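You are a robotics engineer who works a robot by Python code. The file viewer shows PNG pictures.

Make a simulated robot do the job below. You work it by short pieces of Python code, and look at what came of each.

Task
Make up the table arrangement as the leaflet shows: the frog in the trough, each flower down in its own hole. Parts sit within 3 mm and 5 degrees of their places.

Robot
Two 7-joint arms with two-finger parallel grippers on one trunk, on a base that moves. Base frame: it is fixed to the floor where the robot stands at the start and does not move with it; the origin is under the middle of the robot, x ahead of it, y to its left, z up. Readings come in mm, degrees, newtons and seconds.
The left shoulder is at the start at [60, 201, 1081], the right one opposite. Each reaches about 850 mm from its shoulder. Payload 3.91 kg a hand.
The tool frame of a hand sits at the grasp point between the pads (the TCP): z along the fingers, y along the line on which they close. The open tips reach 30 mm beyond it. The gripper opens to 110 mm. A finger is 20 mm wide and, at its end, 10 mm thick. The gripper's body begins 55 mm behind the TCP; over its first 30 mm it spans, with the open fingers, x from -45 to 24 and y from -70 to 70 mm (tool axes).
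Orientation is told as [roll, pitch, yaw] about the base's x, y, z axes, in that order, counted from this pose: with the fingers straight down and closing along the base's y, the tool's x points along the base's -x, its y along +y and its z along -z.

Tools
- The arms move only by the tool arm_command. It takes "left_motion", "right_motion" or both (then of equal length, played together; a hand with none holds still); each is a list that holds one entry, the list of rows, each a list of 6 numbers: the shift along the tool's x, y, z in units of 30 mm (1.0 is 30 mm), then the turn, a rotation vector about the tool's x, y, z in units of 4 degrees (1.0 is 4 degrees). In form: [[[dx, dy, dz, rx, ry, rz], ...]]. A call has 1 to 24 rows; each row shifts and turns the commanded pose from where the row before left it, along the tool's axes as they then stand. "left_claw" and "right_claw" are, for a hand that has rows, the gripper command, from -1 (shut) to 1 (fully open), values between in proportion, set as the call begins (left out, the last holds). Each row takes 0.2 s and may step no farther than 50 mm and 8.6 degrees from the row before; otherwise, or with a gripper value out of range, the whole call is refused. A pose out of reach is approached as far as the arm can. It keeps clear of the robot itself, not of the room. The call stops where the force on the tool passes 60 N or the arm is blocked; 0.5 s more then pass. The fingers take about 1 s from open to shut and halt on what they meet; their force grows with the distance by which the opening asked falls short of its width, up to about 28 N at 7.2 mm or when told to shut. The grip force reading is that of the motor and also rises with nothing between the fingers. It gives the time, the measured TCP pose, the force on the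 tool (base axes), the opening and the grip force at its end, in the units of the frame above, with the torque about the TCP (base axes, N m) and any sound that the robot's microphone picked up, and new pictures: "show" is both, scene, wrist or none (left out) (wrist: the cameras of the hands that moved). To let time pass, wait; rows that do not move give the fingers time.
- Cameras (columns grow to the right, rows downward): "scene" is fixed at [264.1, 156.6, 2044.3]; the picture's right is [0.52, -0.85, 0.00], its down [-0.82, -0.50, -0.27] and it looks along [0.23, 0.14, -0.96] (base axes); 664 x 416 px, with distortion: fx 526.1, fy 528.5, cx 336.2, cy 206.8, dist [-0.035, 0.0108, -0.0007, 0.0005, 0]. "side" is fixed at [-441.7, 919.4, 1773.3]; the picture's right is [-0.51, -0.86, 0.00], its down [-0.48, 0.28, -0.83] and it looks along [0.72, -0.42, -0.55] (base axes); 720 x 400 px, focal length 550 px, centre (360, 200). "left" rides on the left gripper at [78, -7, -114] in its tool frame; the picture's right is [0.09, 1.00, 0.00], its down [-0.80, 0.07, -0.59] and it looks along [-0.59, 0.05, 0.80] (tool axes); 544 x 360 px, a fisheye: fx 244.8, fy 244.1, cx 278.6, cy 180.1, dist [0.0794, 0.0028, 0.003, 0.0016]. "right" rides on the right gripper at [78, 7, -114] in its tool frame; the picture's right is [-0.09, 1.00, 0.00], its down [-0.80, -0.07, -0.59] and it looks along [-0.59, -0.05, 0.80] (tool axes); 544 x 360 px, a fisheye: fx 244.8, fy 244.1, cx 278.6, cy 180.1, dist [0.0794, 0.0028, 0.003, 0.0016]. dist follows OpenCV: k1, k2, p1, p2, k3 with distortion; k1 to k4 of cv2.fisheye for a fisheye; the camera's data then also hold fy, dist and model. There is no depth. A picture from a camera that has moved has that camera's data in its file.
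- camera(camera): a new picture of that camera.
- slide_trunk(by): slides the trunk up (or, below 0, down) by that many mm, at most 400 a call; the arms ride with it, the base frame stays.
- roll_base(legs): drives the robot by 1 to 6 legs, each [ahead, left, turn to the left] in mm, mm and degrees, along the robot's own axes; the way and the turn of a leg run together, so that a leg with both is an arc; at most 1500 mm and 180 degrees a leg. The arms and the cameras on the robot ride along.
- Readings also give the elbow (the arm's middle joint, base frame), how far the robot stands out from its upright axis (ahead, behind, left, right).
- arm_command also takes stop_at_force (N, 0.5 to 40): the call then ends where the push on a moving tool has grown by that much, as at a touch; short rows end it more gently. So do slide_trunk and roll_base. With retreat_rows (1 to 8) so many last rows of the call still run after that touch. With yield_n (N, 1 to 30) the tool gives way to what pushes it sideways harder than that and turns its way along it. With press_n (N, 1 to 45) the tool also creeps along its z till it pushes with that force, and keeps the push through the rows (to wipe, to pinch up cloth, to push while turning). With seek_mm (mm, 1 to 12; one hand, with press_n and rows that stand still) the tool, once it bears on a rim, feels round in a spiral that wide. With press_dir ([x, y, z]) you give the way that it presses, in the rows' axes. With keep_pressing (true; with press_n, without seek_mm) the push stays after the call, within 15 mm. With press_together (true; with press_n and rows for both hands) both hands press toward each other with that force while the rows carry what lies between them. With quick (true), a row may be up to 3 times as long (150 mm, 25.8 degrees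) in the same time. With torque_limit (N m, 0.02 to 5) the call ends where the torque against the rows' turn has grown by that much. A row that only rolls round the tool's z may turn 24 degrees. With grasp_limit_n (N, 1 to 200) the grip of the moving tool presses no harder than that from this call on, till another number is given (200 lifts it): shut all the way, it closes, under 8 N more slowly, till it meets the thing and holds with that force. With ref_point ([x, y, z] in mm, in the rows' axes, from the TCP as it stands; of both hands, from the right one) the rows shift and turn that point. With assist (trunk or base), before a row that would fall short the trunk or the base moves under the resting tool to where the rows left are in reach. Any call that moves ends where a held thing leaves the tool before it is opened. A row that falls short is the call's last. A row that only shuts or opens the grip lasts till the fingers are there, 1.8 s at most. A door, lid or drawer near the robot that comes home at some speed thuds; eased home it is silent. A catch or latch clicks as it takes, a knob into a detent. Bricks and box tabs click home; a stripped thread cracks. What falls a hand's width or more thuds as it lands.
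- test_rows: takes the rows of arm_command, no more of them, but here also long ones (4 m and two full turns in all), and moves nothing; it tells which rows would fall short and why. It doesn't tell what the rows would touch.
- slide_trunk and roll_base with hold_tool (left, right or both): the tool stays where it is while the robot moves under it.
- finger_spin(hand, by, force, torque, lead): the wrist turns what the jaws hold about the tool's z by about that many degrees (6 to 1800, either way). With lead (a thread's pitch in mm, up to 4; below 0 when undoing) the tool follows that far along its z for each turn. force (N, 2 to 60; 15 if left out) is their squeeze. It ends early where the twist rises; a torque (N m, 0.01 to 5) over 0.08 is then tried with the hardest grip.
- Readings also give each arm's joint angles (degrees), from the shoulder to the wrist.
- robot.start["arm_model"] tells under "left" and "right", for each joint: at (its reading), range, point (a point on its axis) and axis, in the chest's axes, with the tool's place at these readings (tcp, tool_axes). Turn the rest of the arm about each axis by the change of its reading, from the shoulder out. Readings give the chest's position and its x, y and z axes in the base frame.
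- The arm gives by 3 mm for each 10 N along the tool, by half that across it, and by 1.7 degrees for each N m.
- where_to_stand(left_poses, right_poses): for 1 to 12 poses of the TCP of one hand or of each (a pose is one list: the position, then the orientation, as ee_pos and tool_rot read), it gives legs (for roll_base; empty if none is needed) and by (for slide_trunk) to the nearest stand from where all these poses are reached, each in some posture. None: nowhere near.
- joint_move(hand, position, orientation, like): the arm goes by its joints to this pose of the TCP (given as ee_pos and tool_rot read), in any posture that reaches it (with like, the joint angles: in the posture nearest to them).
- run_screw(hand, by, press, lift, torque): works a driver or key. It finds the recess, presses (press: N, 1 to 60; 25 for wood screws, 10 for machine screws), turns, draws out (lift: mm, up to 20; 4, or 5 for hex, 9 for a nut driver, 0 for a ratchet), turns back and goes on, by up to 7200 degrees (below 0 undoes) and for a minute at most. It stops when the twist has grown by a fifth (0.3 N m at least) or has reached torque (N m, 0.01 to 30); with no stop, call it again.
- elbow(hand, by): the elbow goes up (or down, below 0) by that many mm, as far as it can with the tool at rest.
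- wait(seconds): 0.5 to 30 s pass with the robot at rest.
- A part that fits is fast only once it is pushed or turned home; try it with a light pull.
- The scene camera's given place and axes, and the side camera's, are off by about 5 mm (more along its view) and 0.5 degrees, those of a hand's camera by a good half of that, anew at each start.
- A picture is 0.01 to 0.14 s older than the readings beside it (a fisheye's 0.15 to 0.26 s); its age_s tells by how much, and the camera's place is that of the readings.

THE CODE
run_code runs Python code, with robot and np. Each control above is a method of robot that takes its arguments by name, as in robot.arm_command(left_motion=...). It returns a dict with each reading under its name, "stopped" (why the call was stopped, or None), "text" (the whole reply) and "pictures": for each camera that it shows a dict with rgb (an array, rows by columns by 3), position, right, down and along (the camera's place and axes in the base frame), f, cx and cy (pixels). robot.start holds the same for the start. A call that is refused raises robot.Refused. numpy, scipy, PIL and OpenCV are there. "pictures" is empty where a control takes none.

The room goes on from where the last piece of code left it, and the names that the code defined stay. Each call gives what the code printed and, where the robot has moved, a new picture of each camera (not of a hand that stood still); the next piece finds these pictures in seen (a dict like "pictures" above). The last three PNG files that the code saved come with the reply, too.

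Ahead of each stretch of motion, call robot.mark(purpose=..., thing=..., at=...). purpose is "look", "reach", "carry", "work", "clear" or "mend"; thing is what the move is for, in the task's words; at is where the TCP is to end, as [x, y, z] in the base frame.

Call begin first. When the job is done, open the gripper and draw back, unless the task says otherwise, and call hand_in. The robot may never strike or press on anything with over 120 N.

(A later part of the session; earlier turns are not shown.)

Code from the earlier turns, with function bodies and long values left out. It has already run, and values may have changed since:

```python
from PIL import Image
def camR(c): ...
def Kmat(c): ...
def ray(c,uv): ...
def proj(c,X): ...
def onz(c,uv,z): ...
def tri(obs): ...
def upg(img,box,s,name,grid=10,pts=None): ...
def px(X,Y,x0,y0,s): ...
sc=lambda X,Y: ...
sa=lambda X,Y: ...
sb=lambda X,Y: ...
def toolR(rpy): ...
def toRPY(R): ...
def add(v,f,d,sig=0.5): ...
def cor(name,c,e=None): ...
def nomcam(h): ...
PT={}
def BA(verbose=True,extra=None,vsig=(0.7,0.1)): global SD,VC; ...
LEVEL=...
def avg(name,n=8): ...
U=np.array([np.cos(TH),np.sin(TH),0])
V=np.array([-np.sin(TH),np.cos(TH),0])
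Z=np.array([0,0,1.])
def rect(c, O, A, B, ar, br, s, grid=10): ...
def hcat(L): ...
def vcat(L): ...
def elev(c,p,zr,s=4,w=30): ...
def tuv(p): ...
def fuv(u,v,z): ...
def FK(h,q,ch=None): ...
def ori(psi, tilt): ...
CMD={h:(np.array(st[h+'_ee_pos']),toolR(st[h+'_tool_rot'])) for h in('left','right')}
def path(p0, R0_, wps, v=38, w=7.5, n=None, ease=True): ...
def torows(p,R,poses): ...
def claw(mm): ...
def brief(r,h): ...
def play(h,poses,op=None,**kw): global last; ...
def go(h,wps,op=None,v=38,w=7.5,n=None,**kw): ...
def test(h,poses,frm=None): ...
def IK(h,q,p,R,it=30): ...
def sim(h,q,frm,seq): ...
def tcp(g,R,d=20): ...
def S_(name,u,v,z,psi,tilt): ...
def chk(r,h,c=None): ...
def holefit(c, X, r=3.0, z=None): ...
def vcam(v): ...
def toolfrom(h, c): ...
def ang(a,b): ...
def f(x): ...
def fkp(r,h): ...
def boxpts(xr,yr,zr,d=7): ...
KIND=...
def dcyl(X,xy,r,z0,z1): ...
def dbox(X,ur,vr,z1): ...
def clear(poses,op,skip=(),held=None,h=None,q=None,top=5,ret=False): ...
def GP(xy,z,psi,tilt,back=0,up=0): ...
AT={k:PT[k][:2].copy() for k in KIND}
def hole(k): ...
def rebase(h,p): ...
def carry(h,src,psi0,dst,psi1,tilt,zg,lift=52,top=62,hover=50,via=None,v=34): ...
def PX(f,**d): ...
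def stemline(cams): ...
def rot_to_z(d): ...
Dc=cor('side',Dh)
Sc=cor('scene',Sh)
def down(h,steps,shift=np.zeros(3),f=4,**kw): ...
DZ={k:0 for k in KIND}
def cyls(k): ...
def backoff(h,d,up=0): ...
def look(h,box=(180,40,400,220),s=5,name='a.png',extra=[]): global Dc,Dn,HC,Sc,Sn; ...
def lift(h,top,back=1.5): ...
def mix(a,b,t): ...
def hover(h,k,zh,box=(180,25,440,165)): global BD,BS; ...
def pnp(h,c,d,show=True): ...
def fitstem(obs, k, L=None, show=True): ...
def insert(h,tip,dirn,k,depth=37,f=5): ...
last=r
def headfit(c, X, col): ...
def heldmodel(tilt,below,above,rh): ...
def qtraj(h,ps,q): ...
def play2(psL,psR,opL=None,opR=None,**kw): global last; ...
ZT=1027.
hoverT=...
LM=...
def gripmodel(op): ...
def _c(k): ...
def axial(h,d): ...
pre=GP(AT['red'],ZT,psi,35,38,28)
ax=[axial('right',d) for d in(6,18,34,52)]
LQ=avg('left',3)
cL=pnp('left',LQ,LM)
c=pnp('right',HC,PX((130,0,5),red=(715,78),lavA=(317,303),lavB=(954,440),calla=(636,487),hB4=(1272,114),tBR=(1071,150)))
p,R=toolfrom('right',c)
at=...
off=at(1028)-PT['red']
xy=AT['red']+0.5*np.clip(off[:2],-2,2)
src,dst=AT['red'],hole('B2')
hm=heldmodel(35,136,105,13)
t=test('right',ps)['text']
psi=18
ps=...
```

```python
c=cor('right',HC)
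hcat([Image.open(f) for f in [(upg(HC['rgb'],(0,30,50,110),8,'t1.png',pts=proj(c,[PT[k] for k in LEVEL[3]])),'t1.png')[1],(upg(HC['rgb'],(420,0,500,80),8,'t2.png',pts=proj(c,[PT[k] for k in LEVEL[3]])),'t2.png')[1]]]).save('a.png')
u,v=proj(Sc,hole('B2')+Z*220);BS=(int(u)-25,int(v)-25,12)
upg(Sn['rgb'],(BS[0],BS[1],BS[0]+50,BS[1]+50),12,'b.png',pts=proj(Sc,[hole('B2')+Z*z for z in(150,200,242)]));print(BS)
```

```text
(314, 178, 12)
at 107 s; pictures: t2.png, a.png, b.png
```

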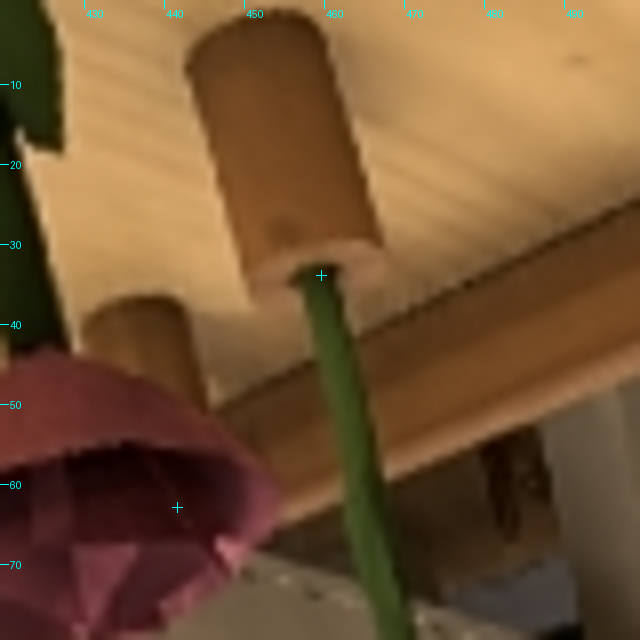

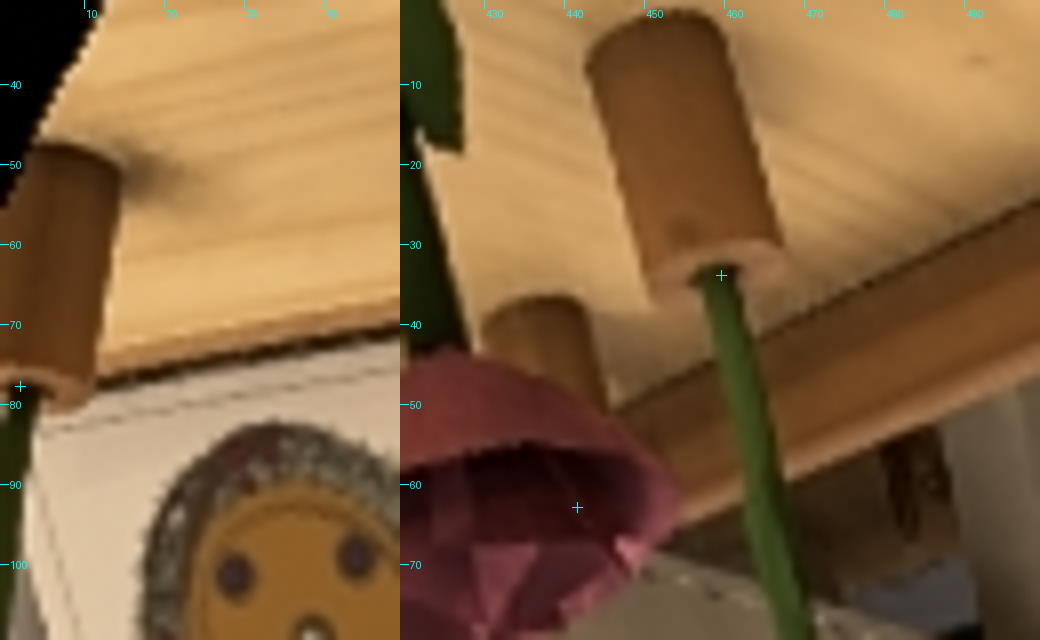

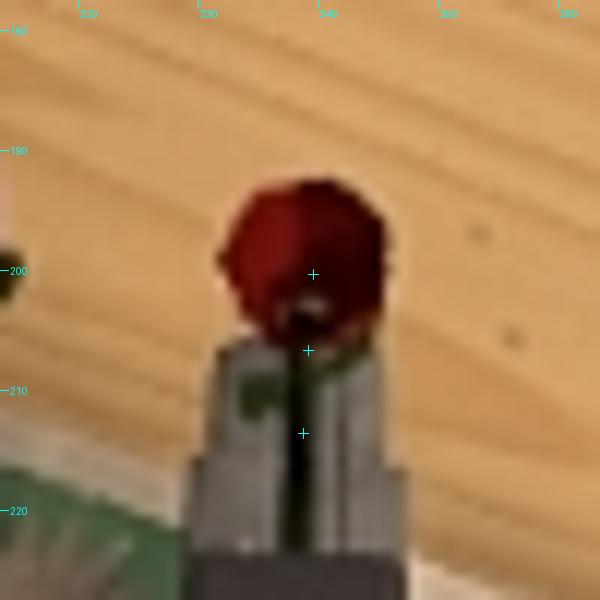

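```python
d=dict(LM);d.update(PX(BL,hB2=(298,189),hB3=(254,314),hB4=(218,409),orange=(373,558)))
cL=pnp('left',LQ,d)
d=PX((180,0,5),yellow=(1058,291));d.update(PX((420,0,8),dark=(316,274)));d.update(PX((0,30,8),lavB=(23,387)))
c=pnp('right',HC,d)
p,R=toolfrom('right',c);print('tool',p,np.round(toRPY(R),2).tolist(),'cmd',CMD['right'][0],toRPY(CMD['right'][1]))
ob=[(cL,px(295,226,*BL),'tip',.7),(cL,px(292,270,*BL),'line',.25),(cL,px(278,500,*BL),'line',.25),(cL,px(261,800,*BL),'line',.3),
    (Dc,px(237,610,*BD),'line',.25),(Dc,px(231,750,*BD),'line',.25),(Dc,px(247,330,*BD),'line',.25),(Dc,px(253,180,*BD),'line',.4),
    (c,px(440,20,180,0,5),'line',.7),(c,px(480,620,180,0,5),'line',.7),(Sc,px(305,258,*BS),'line',.3),(Sc,px(299,470,*BS),'line',.3)]
tip,dd=fitstem(ob,'B2');print('tip in tool',(tip-p)@R,dd@R*100)
```

```text
pnp [-1.71, 2.04, -0.52, -0.15, 0.07, -0.18] res {'hF1': [0.1, -0.2], 'hB2': [-0.3, 0.4], 'hB3': [-0.2, 0.1], 'hB4': [0.4, -0.1], 'orange': [0.0, 0.4], 'calla': [0.0, -0.3], 'lavB': [0.0, -0.0]}
pnp [-0.78, -28.8, 50.11, -0.32, 6.38, 1.95] res {'yellow': [-11.1, 0.8], 'dark': [0.9, -0.5], 'lavB': [0.3, -0.2]}
tool [ 506.   297.8 1062.8] [2.94, -55.82, 32.98] cmd [ 466.4  259.8 1088.8] [ -0. -55.  29.]
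tip-hole uvz [-2.4 16.6 15.5] lean uv deg [ 0.3 -3.9] sd [0.3 0.3 1.2 0.4 0.3] res [-0.7 -0.1 -1.9 -3.  -4.1  5.4  8.3 -1.2 -2.8 -1.6 -8.5 -1.2 15.2]
tip in tool [113.6   3.2  33.8] [-81.4  -3.5 -57.9]
at 107 s; pictures: none, as the robot has not moved
```

```python
d=PX((180,0,5),yellow=(1058,291));d.update(PX((420,0,8),dark=(316,274)));d.update(PX((0,30,8),calla=(23,387)))
c=pnp('right',HC,d)
p,R=toolfrom('right',c);print('tool',p,np.round(toRPY(R),2).tolist(),'cmd',CMD['right'][0],toRPY(CMD['right'][1]))
ob=[o for o in ob if any(o[0] is x for x in(cL,Dc,Sc))]+[(c,px(440,20,180,0,5),'line',.7),(c,px(480,620,180,0,5),'line',.7)]
tip,dd=fitstem(ob,'B2');print('tip in tool',(tip-p)@R,dd@R*100)
```

```text
pnp [0.24, 0.27, -0.97, -0.06, 0.01, 0.05] res {'yellow': [0.0, 0.1], 'dark': [0.0, -0.1], 'calla': [-0.0, -0.0]}
tool [ 467.5  260.9 1088.9] [-0.06, -54.97, 29.07] cmd [ 466.4  259.8 1088.8] [ -0. -55.  29.]
tip-hole uvz [0.2 0.2 7.7] lean uv deg [0.5 0.4] sd [0.3 0.5 1.3 0.3 0.3] res [-0.1 -0.  -0.   0.5  0.5 -0.5 -1.  -0.2  0.1 -0.5  0.4 -0.3  1.1]
tip in tool [112.9  -0.2  94.7] [-82.5   0.4 -56.5]
at 107 s; pictures: none, as the robot has not moved
```

```python
rebase('right',p)
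r=insert('right',tip,dd,'B2',depth=36,f=4.5)
upg(r['pictures']['right']['rgb'],(170,70,400,200),5,'a.png')
```

```text
right t 109.6 stop stopped in row 13 (right hand): the force on the tool changed by as much as was asked; the commanded pose now lies on the row's line, as far along as the tool got pos [ 465.7  260.6 1049. ] uvz [   3.    12.8 1049. ] rot [0.0, -55.3, 28.9] F [1.4, 0.0, 0.4] M [0.04, -0.03, -0.03] open 4.5 27.6
   q [-76.6, 58.5, -31.0, 88.9, -66.8, 11.2, 92.6] elbow [-378.4 -176.3 1341.7] chest [1.3, 3.4, 1080.1] meas-cmd [-0.5  1.3 -0.4] [-0.37, 0.18, -0.1]
tip depth about 31.7
at 110 s; pictures: scene, right, side, a.png
```

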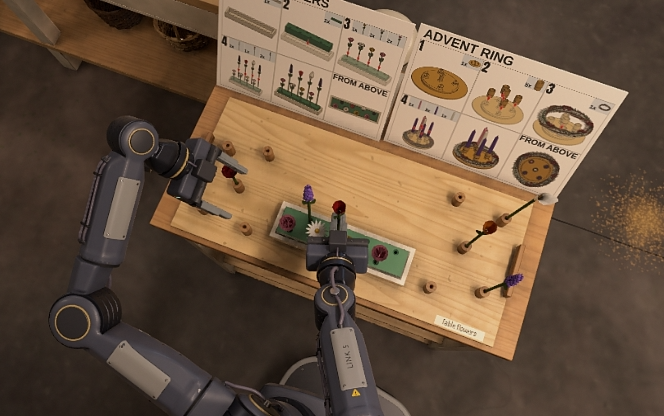

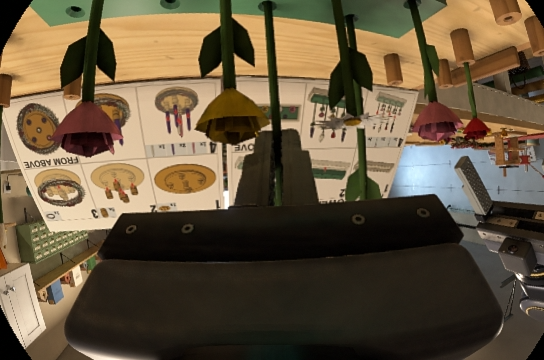

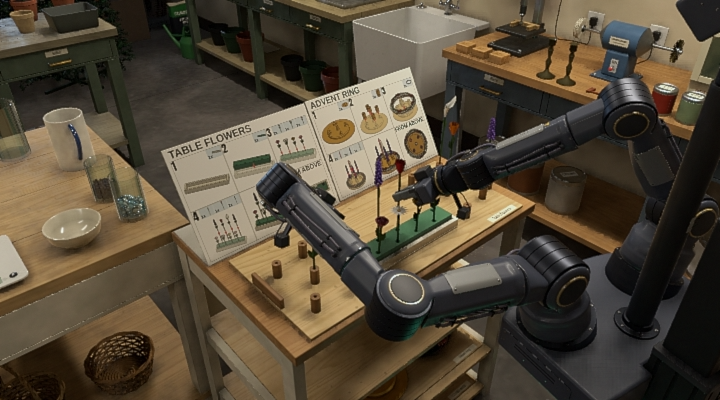

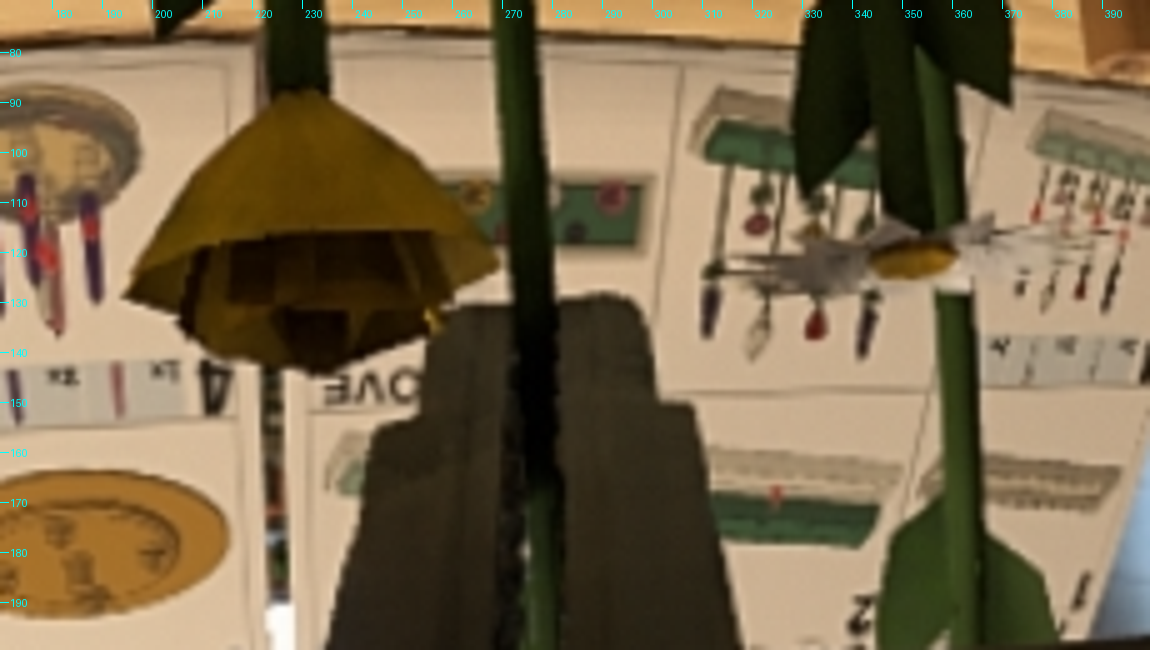

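```python
AT['red']=hole('B2')[:2];DZ['red']=10
psi=-22
pre=GP(AT['lavA'],ZT,psi,35,38,28)
ax=[axial('right',d) for d in(6,18,34,52)]
ps=ax+path(*ax[-1],[(fuv(-68,-70,1095),ori(6,35)),(fuv(-66,-245,1085),ori(-17,35)),pre])
ps2=ps+path(*pre,[GP(AT['lavA'],ZT,psi,35)],v=15)
clear(ps2,20,h='right',q=last['right_joint angles'],top=6);clear(ps[4:],24);t=test('right',ps2)['text'];print(t)
if t=='every row is in reach':
    robot.mark(purpose='clear',thing='red tulip',at=ax[-1][0].tolist())
    play('right',[CMD['right']],op=19)
    play_ps=ps+[ps[-1]]*2
    robot.mark(purpose='reach',thing='lavender',at=GP(AT['lavA'],ZT,psi,35)[0].tolist())
    r=play('right',play_ps,show='both')
    look('right',(200,0,460,215))
    rect(Sc,fuv(0,0,1027),-V,U,(-165,165),(-50,90),4).save('b.png')
```

```text
clear: [('daisy', 4, 'finger', 0), ('red', 7, 'finger', 0), ('lavA', 7, 'finger', 20), ('yellow', 10, 'finger', 0), ('pinkA', 31, 'body', 0), ('lavB', 40, 'finger', 0)] [-79.  56. -64. 116. -94.   6. 138.]
  clear: [('yellow', 20, 'finger', 0), ('lavA', 22, 'finger', 10), ('red', 32, 'finger', 0), ('daisy', 33, 'finger', 0), ('pinkA', 33, 'finger', 1)] 
every row is in reach
right t 110.4 stop None pos [ 466.1  259.  1047.1] uvz [   3.1   11.1 1047.1] rot [-0.2, -55.2, 29.0] F [-0.2, 0.3, -0.3] M [-0.04, -0.01, 0.01] open 19.7 0.1
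   q [-76.5, 58.6, -31.0, 88.9, -66.8, 11.2, 92.5] elbow [-378.4 -176.3 1341.7] chest [1.3, 3.5, 1080.2] meas-cmd [-0.1 -0.3 -2.3] [-0.52, 0.21, -0.17]
right t 114.0 stop None pos [ 479.2  -55.8 1067.3] uvz [ -44.1 -300.4 1067.3] rot [-0.7, -54.9, -10.4] F [0.6, -0.1, -1.0] M [-0.03, 0.01, 0.02] open 19.7 0.1
   q [-84.2, 42.9, -58.7, 120.1, -77.7, 18.9, 116.5] elbow [-437.1 -240.7 1393.2] chest [1.9, 1.4, 1080.9] meas-cmd [-0.7 -0.   2.5] [-0.38, 0.17, 0.03]
{'lavA': [360.0, 83.0], 'lavB': [998.0, 348.0], 'calla': [615.0, 394.0], 'orange': [798.0, 206.0]}
at 114 s; pictures: scene, right, side, a.png, b.png
```

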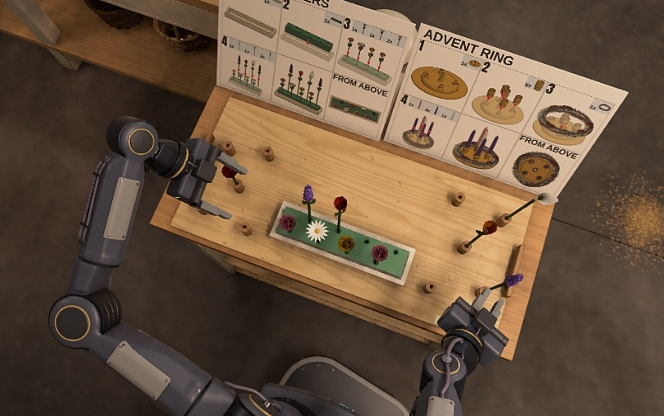

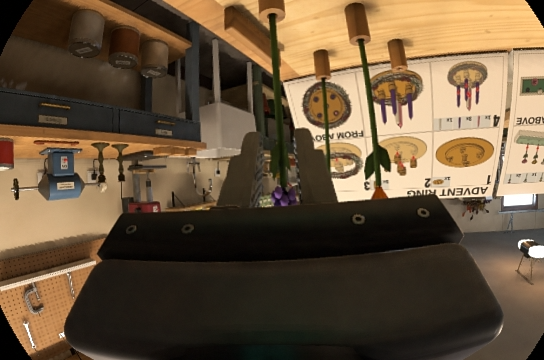

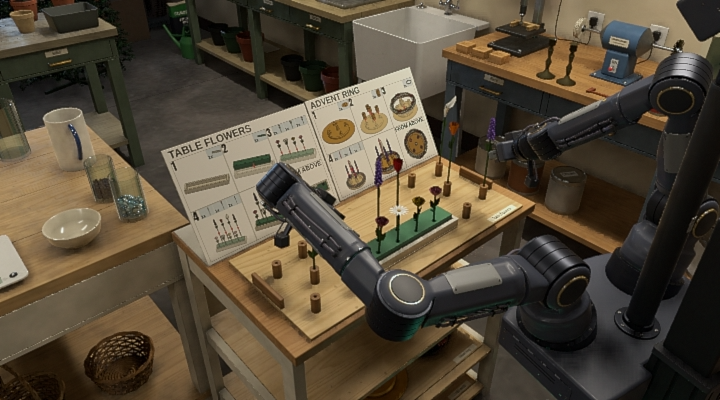

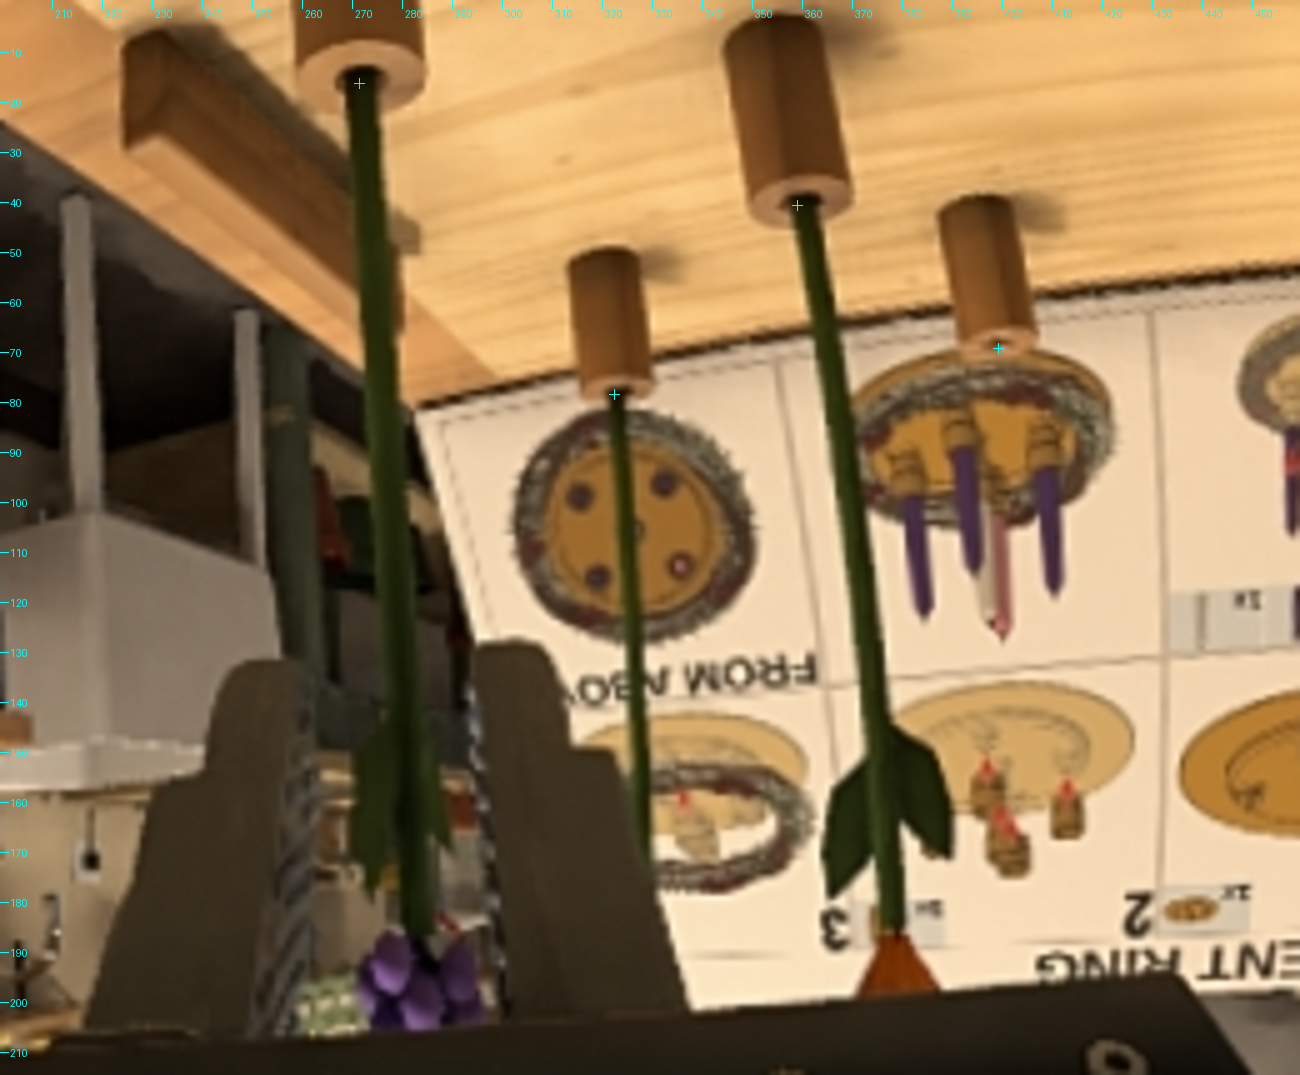

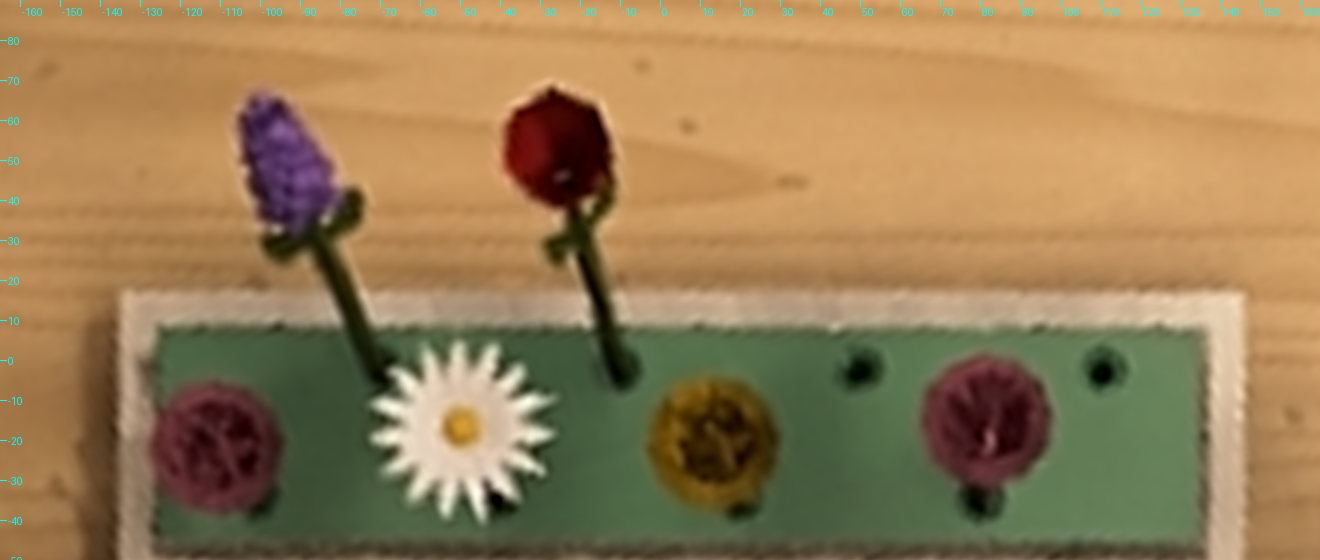

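```python
c=pnp('right',HC,PX((200,0,5),lavA=(362,76),lavB=(999,342),calla=(617,388),orange=(802,201)))
p,R=toolfrom('right',c);print('tool',p,np.round(toRPY(R),2).tolist(),'cmd',CMD['right'][0],'stand in tool',(PT['lavA']-p)@R)
at=stemline([(c,(px(363,130,200,0,5),px(417,920,200,0,5))),(Dc,(proj(Dc,PT['lavA']),proj(Dc,PT['lavA']+Z*200-2.0*np.array(Dc['right']))))])
off=at(1028)-PT['lavA'];print(tuv(at(1028))-tuv(PT['lavA']))
rebase('right',p)
xy=AT['lavA']+0.5*np.clip(off[:2],-2,2)
go('right',[GP(xy,ZT,psi,35,16,9),GP(xy,ZT,psi,35)],v=16)
r=play('right',[CMD['right']],op=0,show='both')
src,dst=AT['lavA'],hole('B4')
hm=heldmodel(35,136,122,11)
ps=lift('right',58,0)
ps+=path(*ps[-1],[GP(fuv(8,-285,0),ZT+68,-18,35),GP(fuv(20,-165,0),ZT+68,-2,35),GP(dst,ZT+52,5,35)],v=32)
print(len(ps));q=clear(ps,5,skip=('lavA',),held=hm[1:],h='right',q=last['right_joint angles'],top=5);t=test('right',ps)['text'];print(t)
clear(ps[5:],5,skip=('lavA',),held=hm)
for a in(-10,0,5,20):
    clear([GP(dst,ZT+11,a,35,b_,b_*.7) for b_ in (0,10,20,40)],19,skip=('lavA',),top=2)
    qtraj('right',path(*ps[5],[GP(dst,ZT+52,a,35),GP(dst,ZT+11,a,35)])[-4:],q)
```

```text
pnp [-0.78, 0.12, 0.28, -0.23, 0.05, 0.02] res {'lavA': [0.1, 0.0], 'lavB': [0.3, 0.1], 'calla': [-0.1, 0.1], 'orange': [-0.3, -0.2]}
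tool [ 478.4  -56.  1067.4] [-0.63, -55.16, -10.57] cmd [ 479.9  -55.8 1064.8] stand in tool [ 80.3   1.4 120.9]
[ 1.9 -1.2 95.5]
right t 115.6 stop None pos [ 519.6  -62.6 1035.4] uvz [  -5.7 -314.8 1035.4] rot [-0.6, -54.9, -10.6] F [0.5, 0.4, 0.8] M [0.05, -0.03, 0.02] open 19.7 0.0
   q [-76.3, 52.0, -59.1, 115.8, -94.2, 11.2, 135.1] elbow [-389.  -207.3 1365.5] chest [2.2, 1.4, 1080.9] meas-cmd [ 1.4  0.8 -1.4] [-0.32, 0.16, -0.09]
right t 116.9 stop None pos [ 518.9  -63.6 1036. ] uvz [  -6.6 -315.6 1036. ] rot [-0.5, -55.1, -10.8] F [0.7, 0.6, 1.6] M [0.04, -0.1, 0.0] open 4.6 28.7
   q [-76.4, 52.0, -59.1, 115.8, -94.6, 11.2, 135.5] elbow [-389.  -207.3 1365.5] chest [1.9, 1.6, 1080.9] meas-cmd [ 0.7 -0.2 -0.8] [-0.3, -0.04, -0.21]
14
  clear: [('pinkA', 40, 'finger', 13), ('orange', 42, 'finger', 7), ('red', 79, 'body', 13), ('yellow', 82, 'body', 13), ('stand_lavA', 83, 'finger', 0)] [-76.  46. -37. 101. -68.  16.  94.]
every row is in reach
  clear: [('frog', 8, 'stem', 8), ('trough', 20, 'stem', 8), ('stand_lavA', 21, 'stem', 0), ('pinkA', 29, 'stem', 8), ('stand_red', 42, 'stem', 3)] 
  clear: [('pinkA', 6, 'finger', 0), ('yellow', 36, 'body', 0)] 
1 [-77.  51. -34.  94. -59.  32.  97.] 0.000 [-393. -211. 1369.]
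3 [-78.  56. -37.  96. -62.  27. 104.] 0.000 [-390. -185. 1353.]
  clear: [('pinkA', 4, 'finger', 0), ('yellow', 48, 'body', 0)] 
1 [-77.  48. -37.  99. -66.  21.  95.] 0.000 [-398. -226. 1378.]
3 [-80.  55. -43. 101. -71.  13. 107.] 0.000 [-401. -185. 1357.]
  clear: [('pinkA', 4, 'finger', 0), ('yellow', 55, 'body', 0)] 
1 [-76.  46. -38. 101. -69.  15.  94.] 0.000 [-399. -235. 1382.]
3 [-84.  58. -51. 103. -75.   3. 111.] 0.000 [-414. -168. 1349.]
  clear: [('pinkA', 6, 'finger', 0), ('yellow', 69, 'finger', 0)] 
1 [-79.  47. -50. 105. -75.  -8.  92.] 0.000 [-407. -225. 1380.]
3 [-83.  59. -58. 107. -58. -19.  83.] 0.000 [-409. -165. 1344.]
at 117 s; pictures: scene, right, side
```

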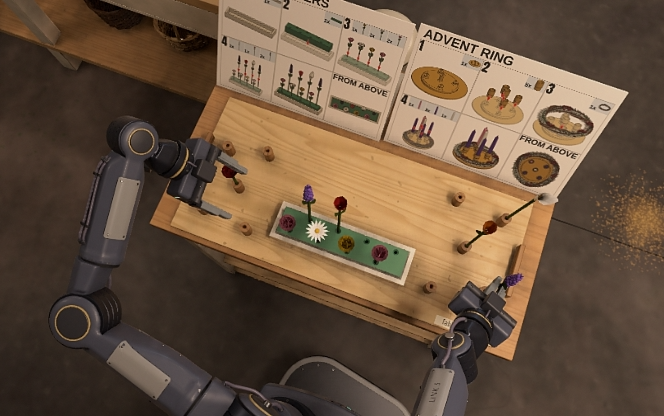

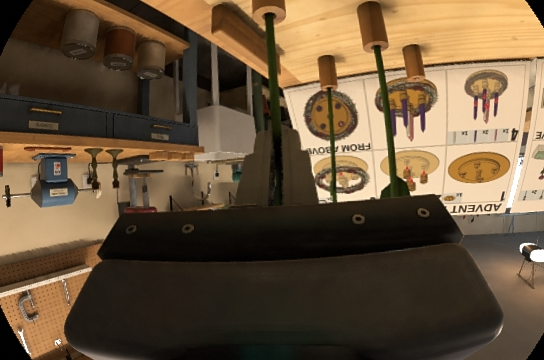

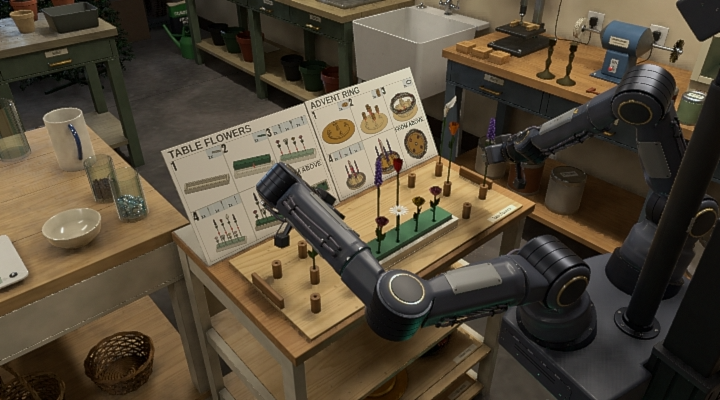

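```python
psi=34
ps=lift('right',58,0)
ps+=path(*ps[-1],[GP(fuv(6,-290,0),ZT+68,-14,35),GP(fuv(16,-165,0),ZT+68,22,35),GP(dst,ZT+52,psi,35)],v=32)
print(len(ps));q=clear(ps,5,skip=('lavA',),held=hm[1:],h='right',q=last['right_joint angles'],top=5);t=test('right',ps)['text'];print(t)
clear([GP(dst,ZT+11,psi,35,b_,b_*.7) for b_ in (0,10,20,40)],19,skip=('lavA',),top=2)
qtraj('right',ps,last['right_joint angles'])
if t=='every row is in reach':
    robot.mark(purpose='carry',thing='lavender',at=GP(dst,ZT+11,psi,35)[0].tolist())
    r=play('right',ps+[ps[-1]]*2,show='both')
    hoverT('B4')
```

```text
15
  clear: [('pinkA', 36, 'finger', 14), ('orange', 45, 'finger', 8), ('stand_lavA', 83, 'finger', 0), ('yellow', 85, 'finger', 14), ('handleR', 95, 'finger', 0)] [-73.  45. -50. 104. -80. -23.  83.]
every row is in reach
  clear: [('pinkA', 9, 'finger', 0), ('yellow', 71, 'finger', 0)] 
1 [-77.  50. -59. 115. -85.  12. 124.] 0.000 [-395. -215. 1372.]
3 [-75.  42. -55. 113. -75.  19. 109.] 0.000 [-406. -257. 1392.]
5 [-75.  37. -52. 112. -72.  21. 101.] 0.000 [-416. -282. 1402.]
7 [-76.  36. -50. 112. -77.  14.  98.] 0.000 [-421. -289. 1405.]
9 [-77.  37. -52. 111. -85.   1. 100.] 0.000 [-420. -278. 1402.]
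11 [-77.  41. -54. 108. -83. -12.  92.] 0.000 [-413. -261. 1396.]
13 [-73.  44. -50. 105. -80. -21.  84.] 0.000 [-393. -249. 1386.]
14 [-73.  45. -50. 104. -80. -23.  83.] 0.000 [-389. -247. 1384.]
right t 120.9 stop None pos [ 494.2  124.9 1086.3] uvz [   5.1 -125.9 1086.3] rot [0.2, -54.8, 44.7] F [-0.6, -0.2, 0.2] M [0.0, 0.01, 0.03] open 4.6 28.0
   q [-72.9, 44.9, -50.3, 104.9, -80.0, -23.1, 82.7] elbow [-391.  -245.4 1383.7] chest [2.1, 1.5, 1080.8] meas-cmd [ 0.1 -1.8 -2.5] [-0.06, 0.22, -0.14]
{'pinkB': [1230.0, 458.0], 'yellow': [1081.0, 429.0], 'hF2': [1219.0, 83.0], 'hB1': [1155.0, 193.0], 'hB2': [996.0, 98.0]}
(235, 129, 8) (410, 109, 10)
at 121 s; pictures: scene, right, side, a.png, b.png, c.png
```

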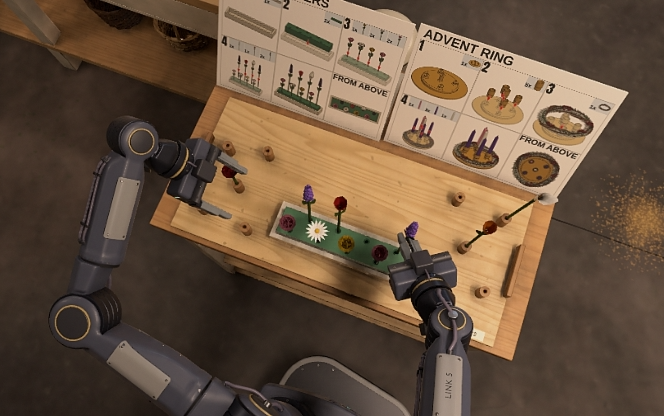

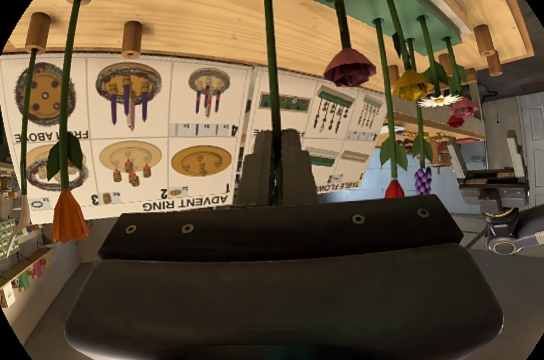

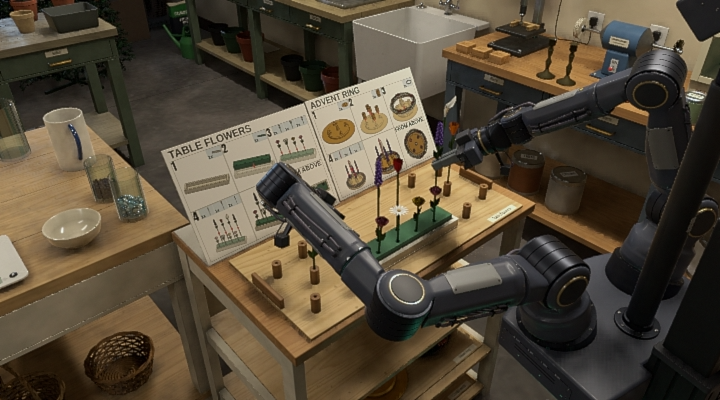

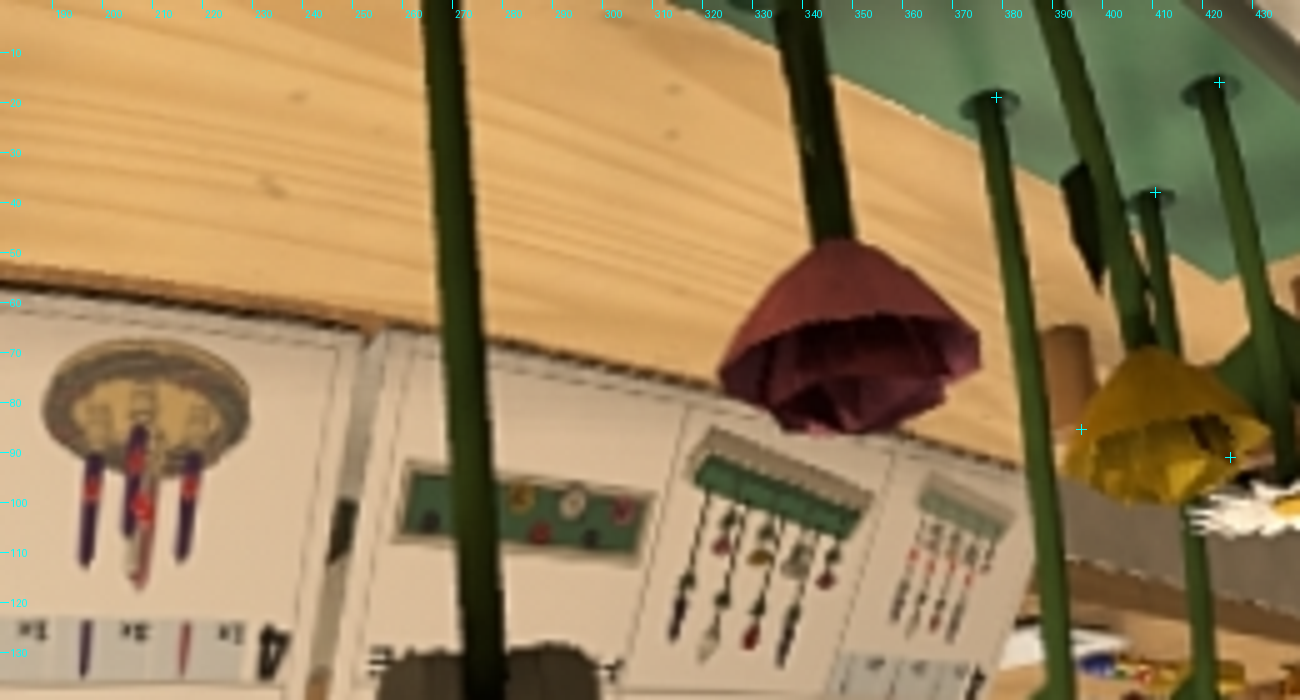

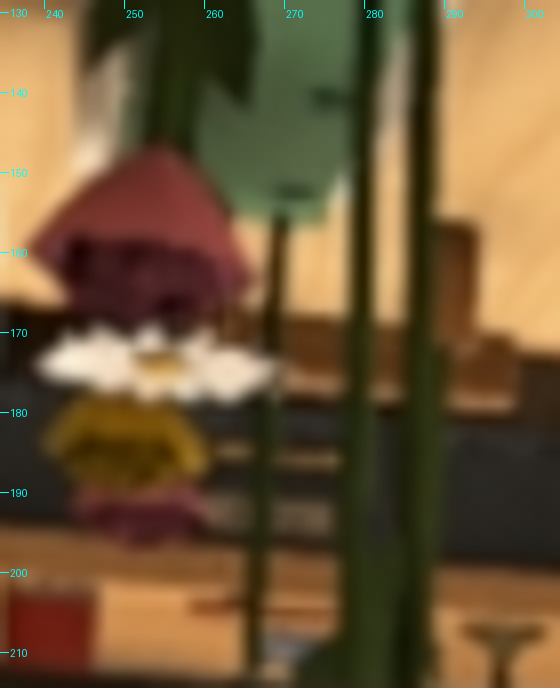

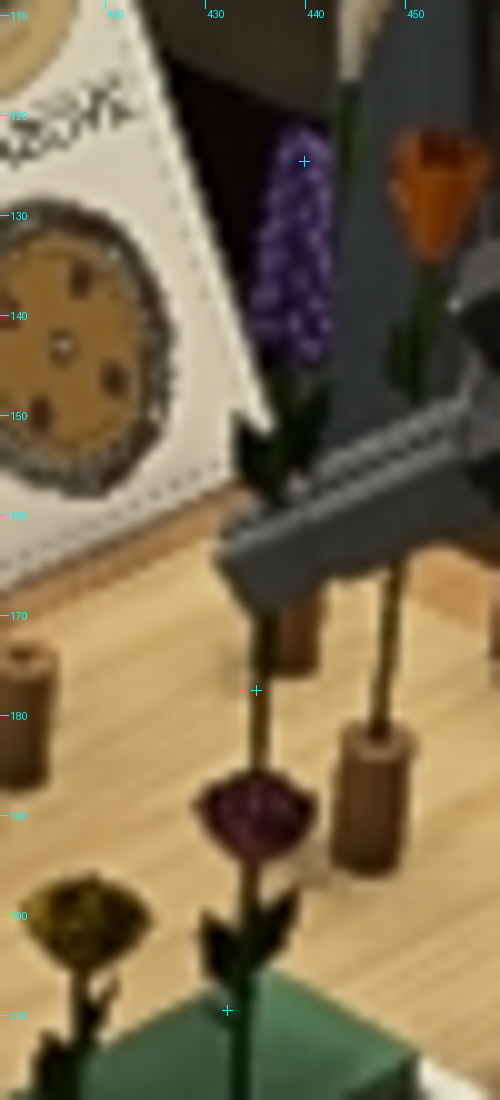

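```python
c=cor('right',HC)
upg(HC['rgb'],(15,10,160,70),8,'a.png',pts=proj(c,[PT[k] for k in LEVEL[3]]))
u,v=proj(Sc,hole('B4')+Z*130);BS=(int(u)-25,int(v)-27,12)
upg(Sn['rgb'],(BS[0],BS[1],BS[0]+50,BS[1]+54),12,'b.png',pts=proj(Sc,[hole('B4')+Z*z for z in(0,50,150,200,255)]));print(BS)
```

```text
(378, 212, 12)
at 121 s; pictures: a.png, b.png
```

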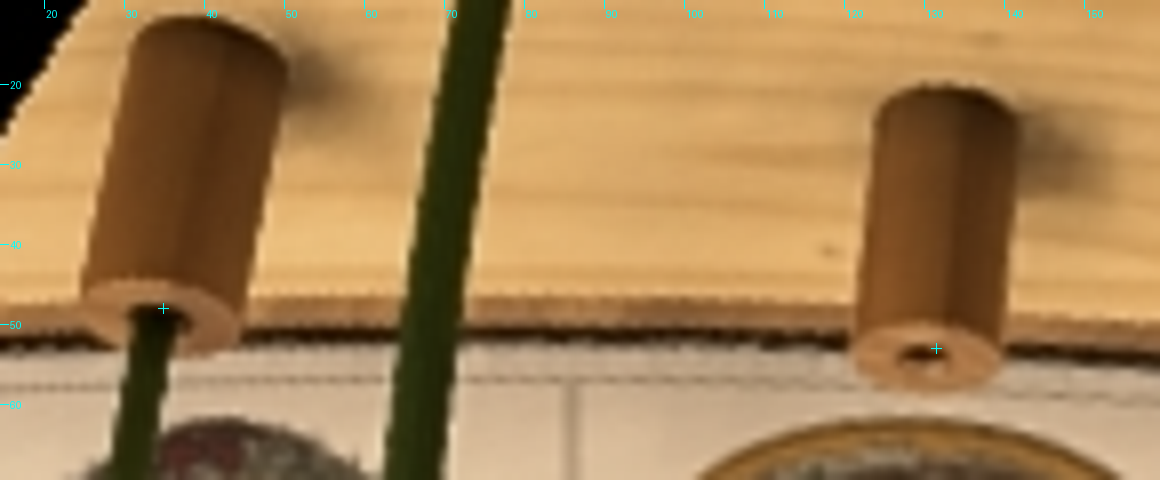

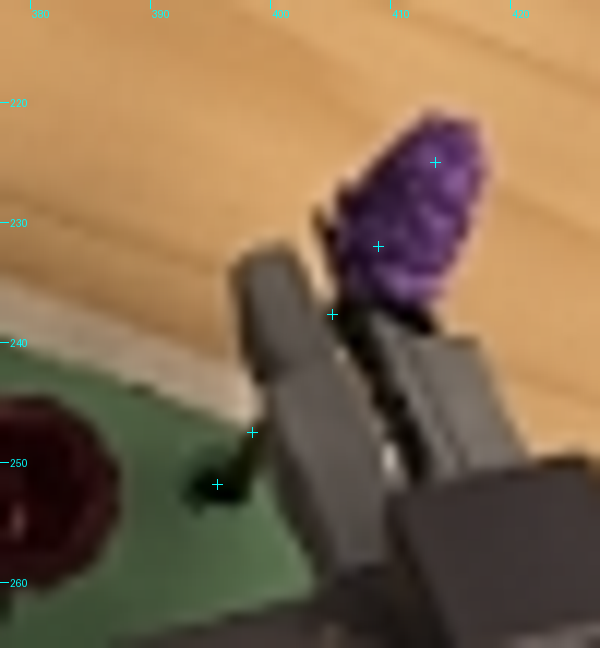

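```python
d=dict(LM);d.pop('hB2');d.update(PX(BL,hB3=(327,97),hB4=(291,193)))
cL=pnp('left',LQ,d)
d=PX((180,0,5),hB2=(990,106),hB1=(1149,200),hF2=(1211,90));d.update(PX((15,10,8),calla=(160,318),lavB=(927,357)))
c=pnp('right',HC,d)
p,R=toolfrom('right',c);print('tool',p,np.round(toRPY(R),2).tolist(),'cmd',CMD['right'][0],toRPY(CMD['right'][1]))
ob=[(cL,px(279,210,*BL),'tip',.7),(cL,px(277,250,*BL),'line',.25),(cL,px(264,480,*BL),'line',.25),(cL,px(254,650,*BL),'line',.3),
    (Dc,px(260,720,*BD),'line',.25),(Dc,px(258,755,*BD),'line',.25),(Dc,px(291,300,*BD),'line',.4),(Dc,px(303,150,*BD),'line',.4),
    (c,px(443,20,180,0,5),'line',.5),(c,px(483,620,180,0,5),'line',.5),(Sc,px(450,140,*BS),'line',.5),(Sc,px(254,445,*BS),'line',.4)]
tip,dd=fitstem(ob,'B4');print('tip in tool',(tip-p)@R,dd@R*100)
```

```text
pnp [-1.53, 2.24, -0.74, -0.1, 0.04, -0.16] res {'hF1': [0.0, -0.1], 'hB3': [-0.3, 0.3], 'hB4': [0.3, -0.0], 'orange': [-0.0, 0.1], 'calla': [0.0, -0.2], 'lavB': [0.0, 0.0]}
pnp [1.39, -1.1, -0.81, 0.05, 0.09, -0.1] res {'hB2': [-0.2, -0.1], 'hB1': [-0.1, -0.0], 'hF2': [0.2, 0.1], 'calla': [-0.1, -0.1], 'lavB': [0.2, 0.1]}
tool [ 493.4  125.1 1086. ] [0.21, -54.7, 44.85] cmd [ 494.1  126.7 1088.8] [ -0. -55.  45.]
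tip-hole uvz [-3.  -1.6  4.6] lean uv deg [1.  0.2] sd [0.4 0.4 1.6 0.4 0.3] res [ 0.2  0.   0.3  0.2  0.4 -0.4 -0.2 -0.1  0.2  0.3  0.2 -0.2 -0.6]
tip in tool [113.    0.7  94.9] [-82.6  -0.4 -56.4]
at 121 s; pictures: none, as the robot has not moved
```

```python
rebase('right',p)
r=insert('right',tip,dd,'B4',depth=36,f=4.5)
```

```text
right t 124.3 stop stopped in row 14 (right hand): the force on the tool changed by as much as was asked; the commanded pose now lies on the row's line, as far along as the tool got pos [ 494.7  126.8 1048.2] uvz [   6.  -124.1 1048.2] rot [-0.6, -55.5, 45.6] F [-0.3, 0.3, 0.1] M [-0.08, 0.06, -0.01] open 4.6 28.8
   q [-72.3, 50.9, -50.8, 107.5, -61.9, -27.4, 67.1] elbow [-372.2 -219.6 1364.1] chest [2.0, 1.6, 1080.8] meas-cmd [1.  0.7 0.3] [-0.32, 0.35, 0.11]
tip depth about 33.2
at 124 s; pictures: scene, right, side
```

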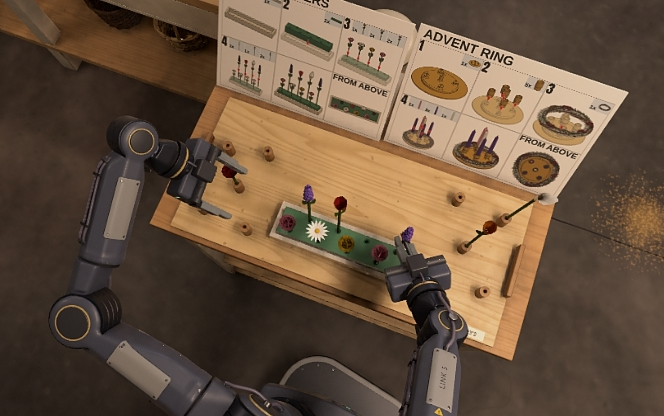

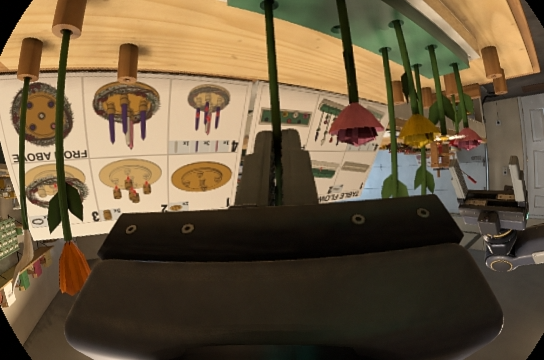

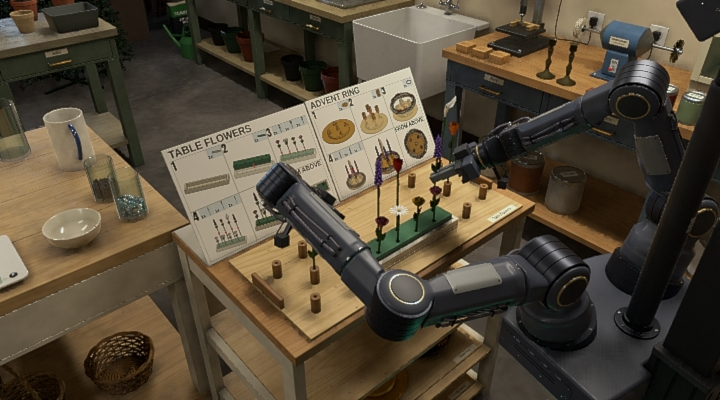

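```python
AT['lavA']=hole('B4')[:2];DZ['lavA']=10
_c0=_c
def _c(k): return [(3,930,1090),(12,1088,1115)] if KIND[k]=='calla' else _c0(k)
psi=28;ZC=1031.
pre=GP(AT['calla'],ZC,psi,35,38,28)
ax=[axial('right',d) for d in(6,18,34,52)]
ps=ax+path(*ax[-1],[(fuv(-25,-255,1088),ori(30,35)),(fuv(50,-345,1085),ori(28,35)),pre])
ps2=ps+path(*pre,[GP(AT['calla'],ZC,psi,35)],v=15);print(len(ps))
q=clear(ps2,20,h='right',q=last['right_joint angles'],top=6);clear(ps[4:],24);t=test('right',ps2)['text'];print(t)
o=clear(ps2[4:],24,ret=True,top=30)
if t=='every row is in reach' and dict(o)['orange'][0]>18:
    robot.mark(purpose='clear',thing='lavender',at=ax[-1][0].tolist())
    play('right',[CMD['right']],op=22)
    robot.mark(purpose='reach',thing='white calla',at=GP(AT['calla'],ZC,psi,35)[0].tolist())
    r=play('right',ps+[ps[-1]]*2,show='both')
    look('right',(220,0,480,215))
    hcat([elev(cor('right',HC),PT['calla'],(915,1170),4,35),elev(Dc,PT['calla'],(915,1170),4,35),elev(Dc,hole('B4'),(915,1170),4,35)]).save('b.png')
```

```text
15
  clear: [('lavA', 7, 'finger', 0), ('calla', 7, 'finger', 20), ('pinkA', 10, 'finger', 0), ('orange', 27, 'body', 20), ('yellow', 71, 'finger', 0), ('stand_calla', 83, 'finger', 20)] [-38.  58. -53.  78. -86. -42.  84.]
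  clear: [('calla', 22, 'finger', 10), ('lavA', 32, 'finger', 0), ('orange', 40, 'body', 10), ('pinkA', 45, 'finger', 0), ('yellow', 106, 'finger', 0)] 
every row is in reach
right t 124.8 stop None pos [ 494.5  127.3 1049.1] uvz [   5.9 -123.6 1049.1] rot [-0.7, -55.9, 45.6] F [-1.1, -0.5, 0.5] M [-0.01, 0.0, -0.02] open 21.4 0.0
   q [-72.4, 51.2, -51.1, 107.6, -60.9, -27.9, 66.2] elbow [-371.9 -218.3 1366. ] chest [2.2, 1.6, 1080.8] meas-cmd [0.8 1.2 1.2] [-0.07, 0.03, 0.02]
right t 128.6 stop None pos [ 656.5  -65.7 1068.4] uvz [ 128.1 -344.  1068.4] rot [-0.1, -54.7, 39.5] F [0.9, -0.1, -1.2] M [0.02, -0.01, -0.04] open 21.4 0.0
   q [-40.8, 51.0, -55.4, 85.4, -89.2, -44.0, 82.8] elbow [-270.2 -312.4 1338.5] chest [2.5, 2.1, 1080.5] meas-cmd [-0.7  1.2 -0.4] [-0.23, 0.2, 0.42]
{'lavB': [696.0, 211.0], 'calla': [256.0, 59.0]}
at 129 s; pictures: scene, right, side, a.png, b.png
```

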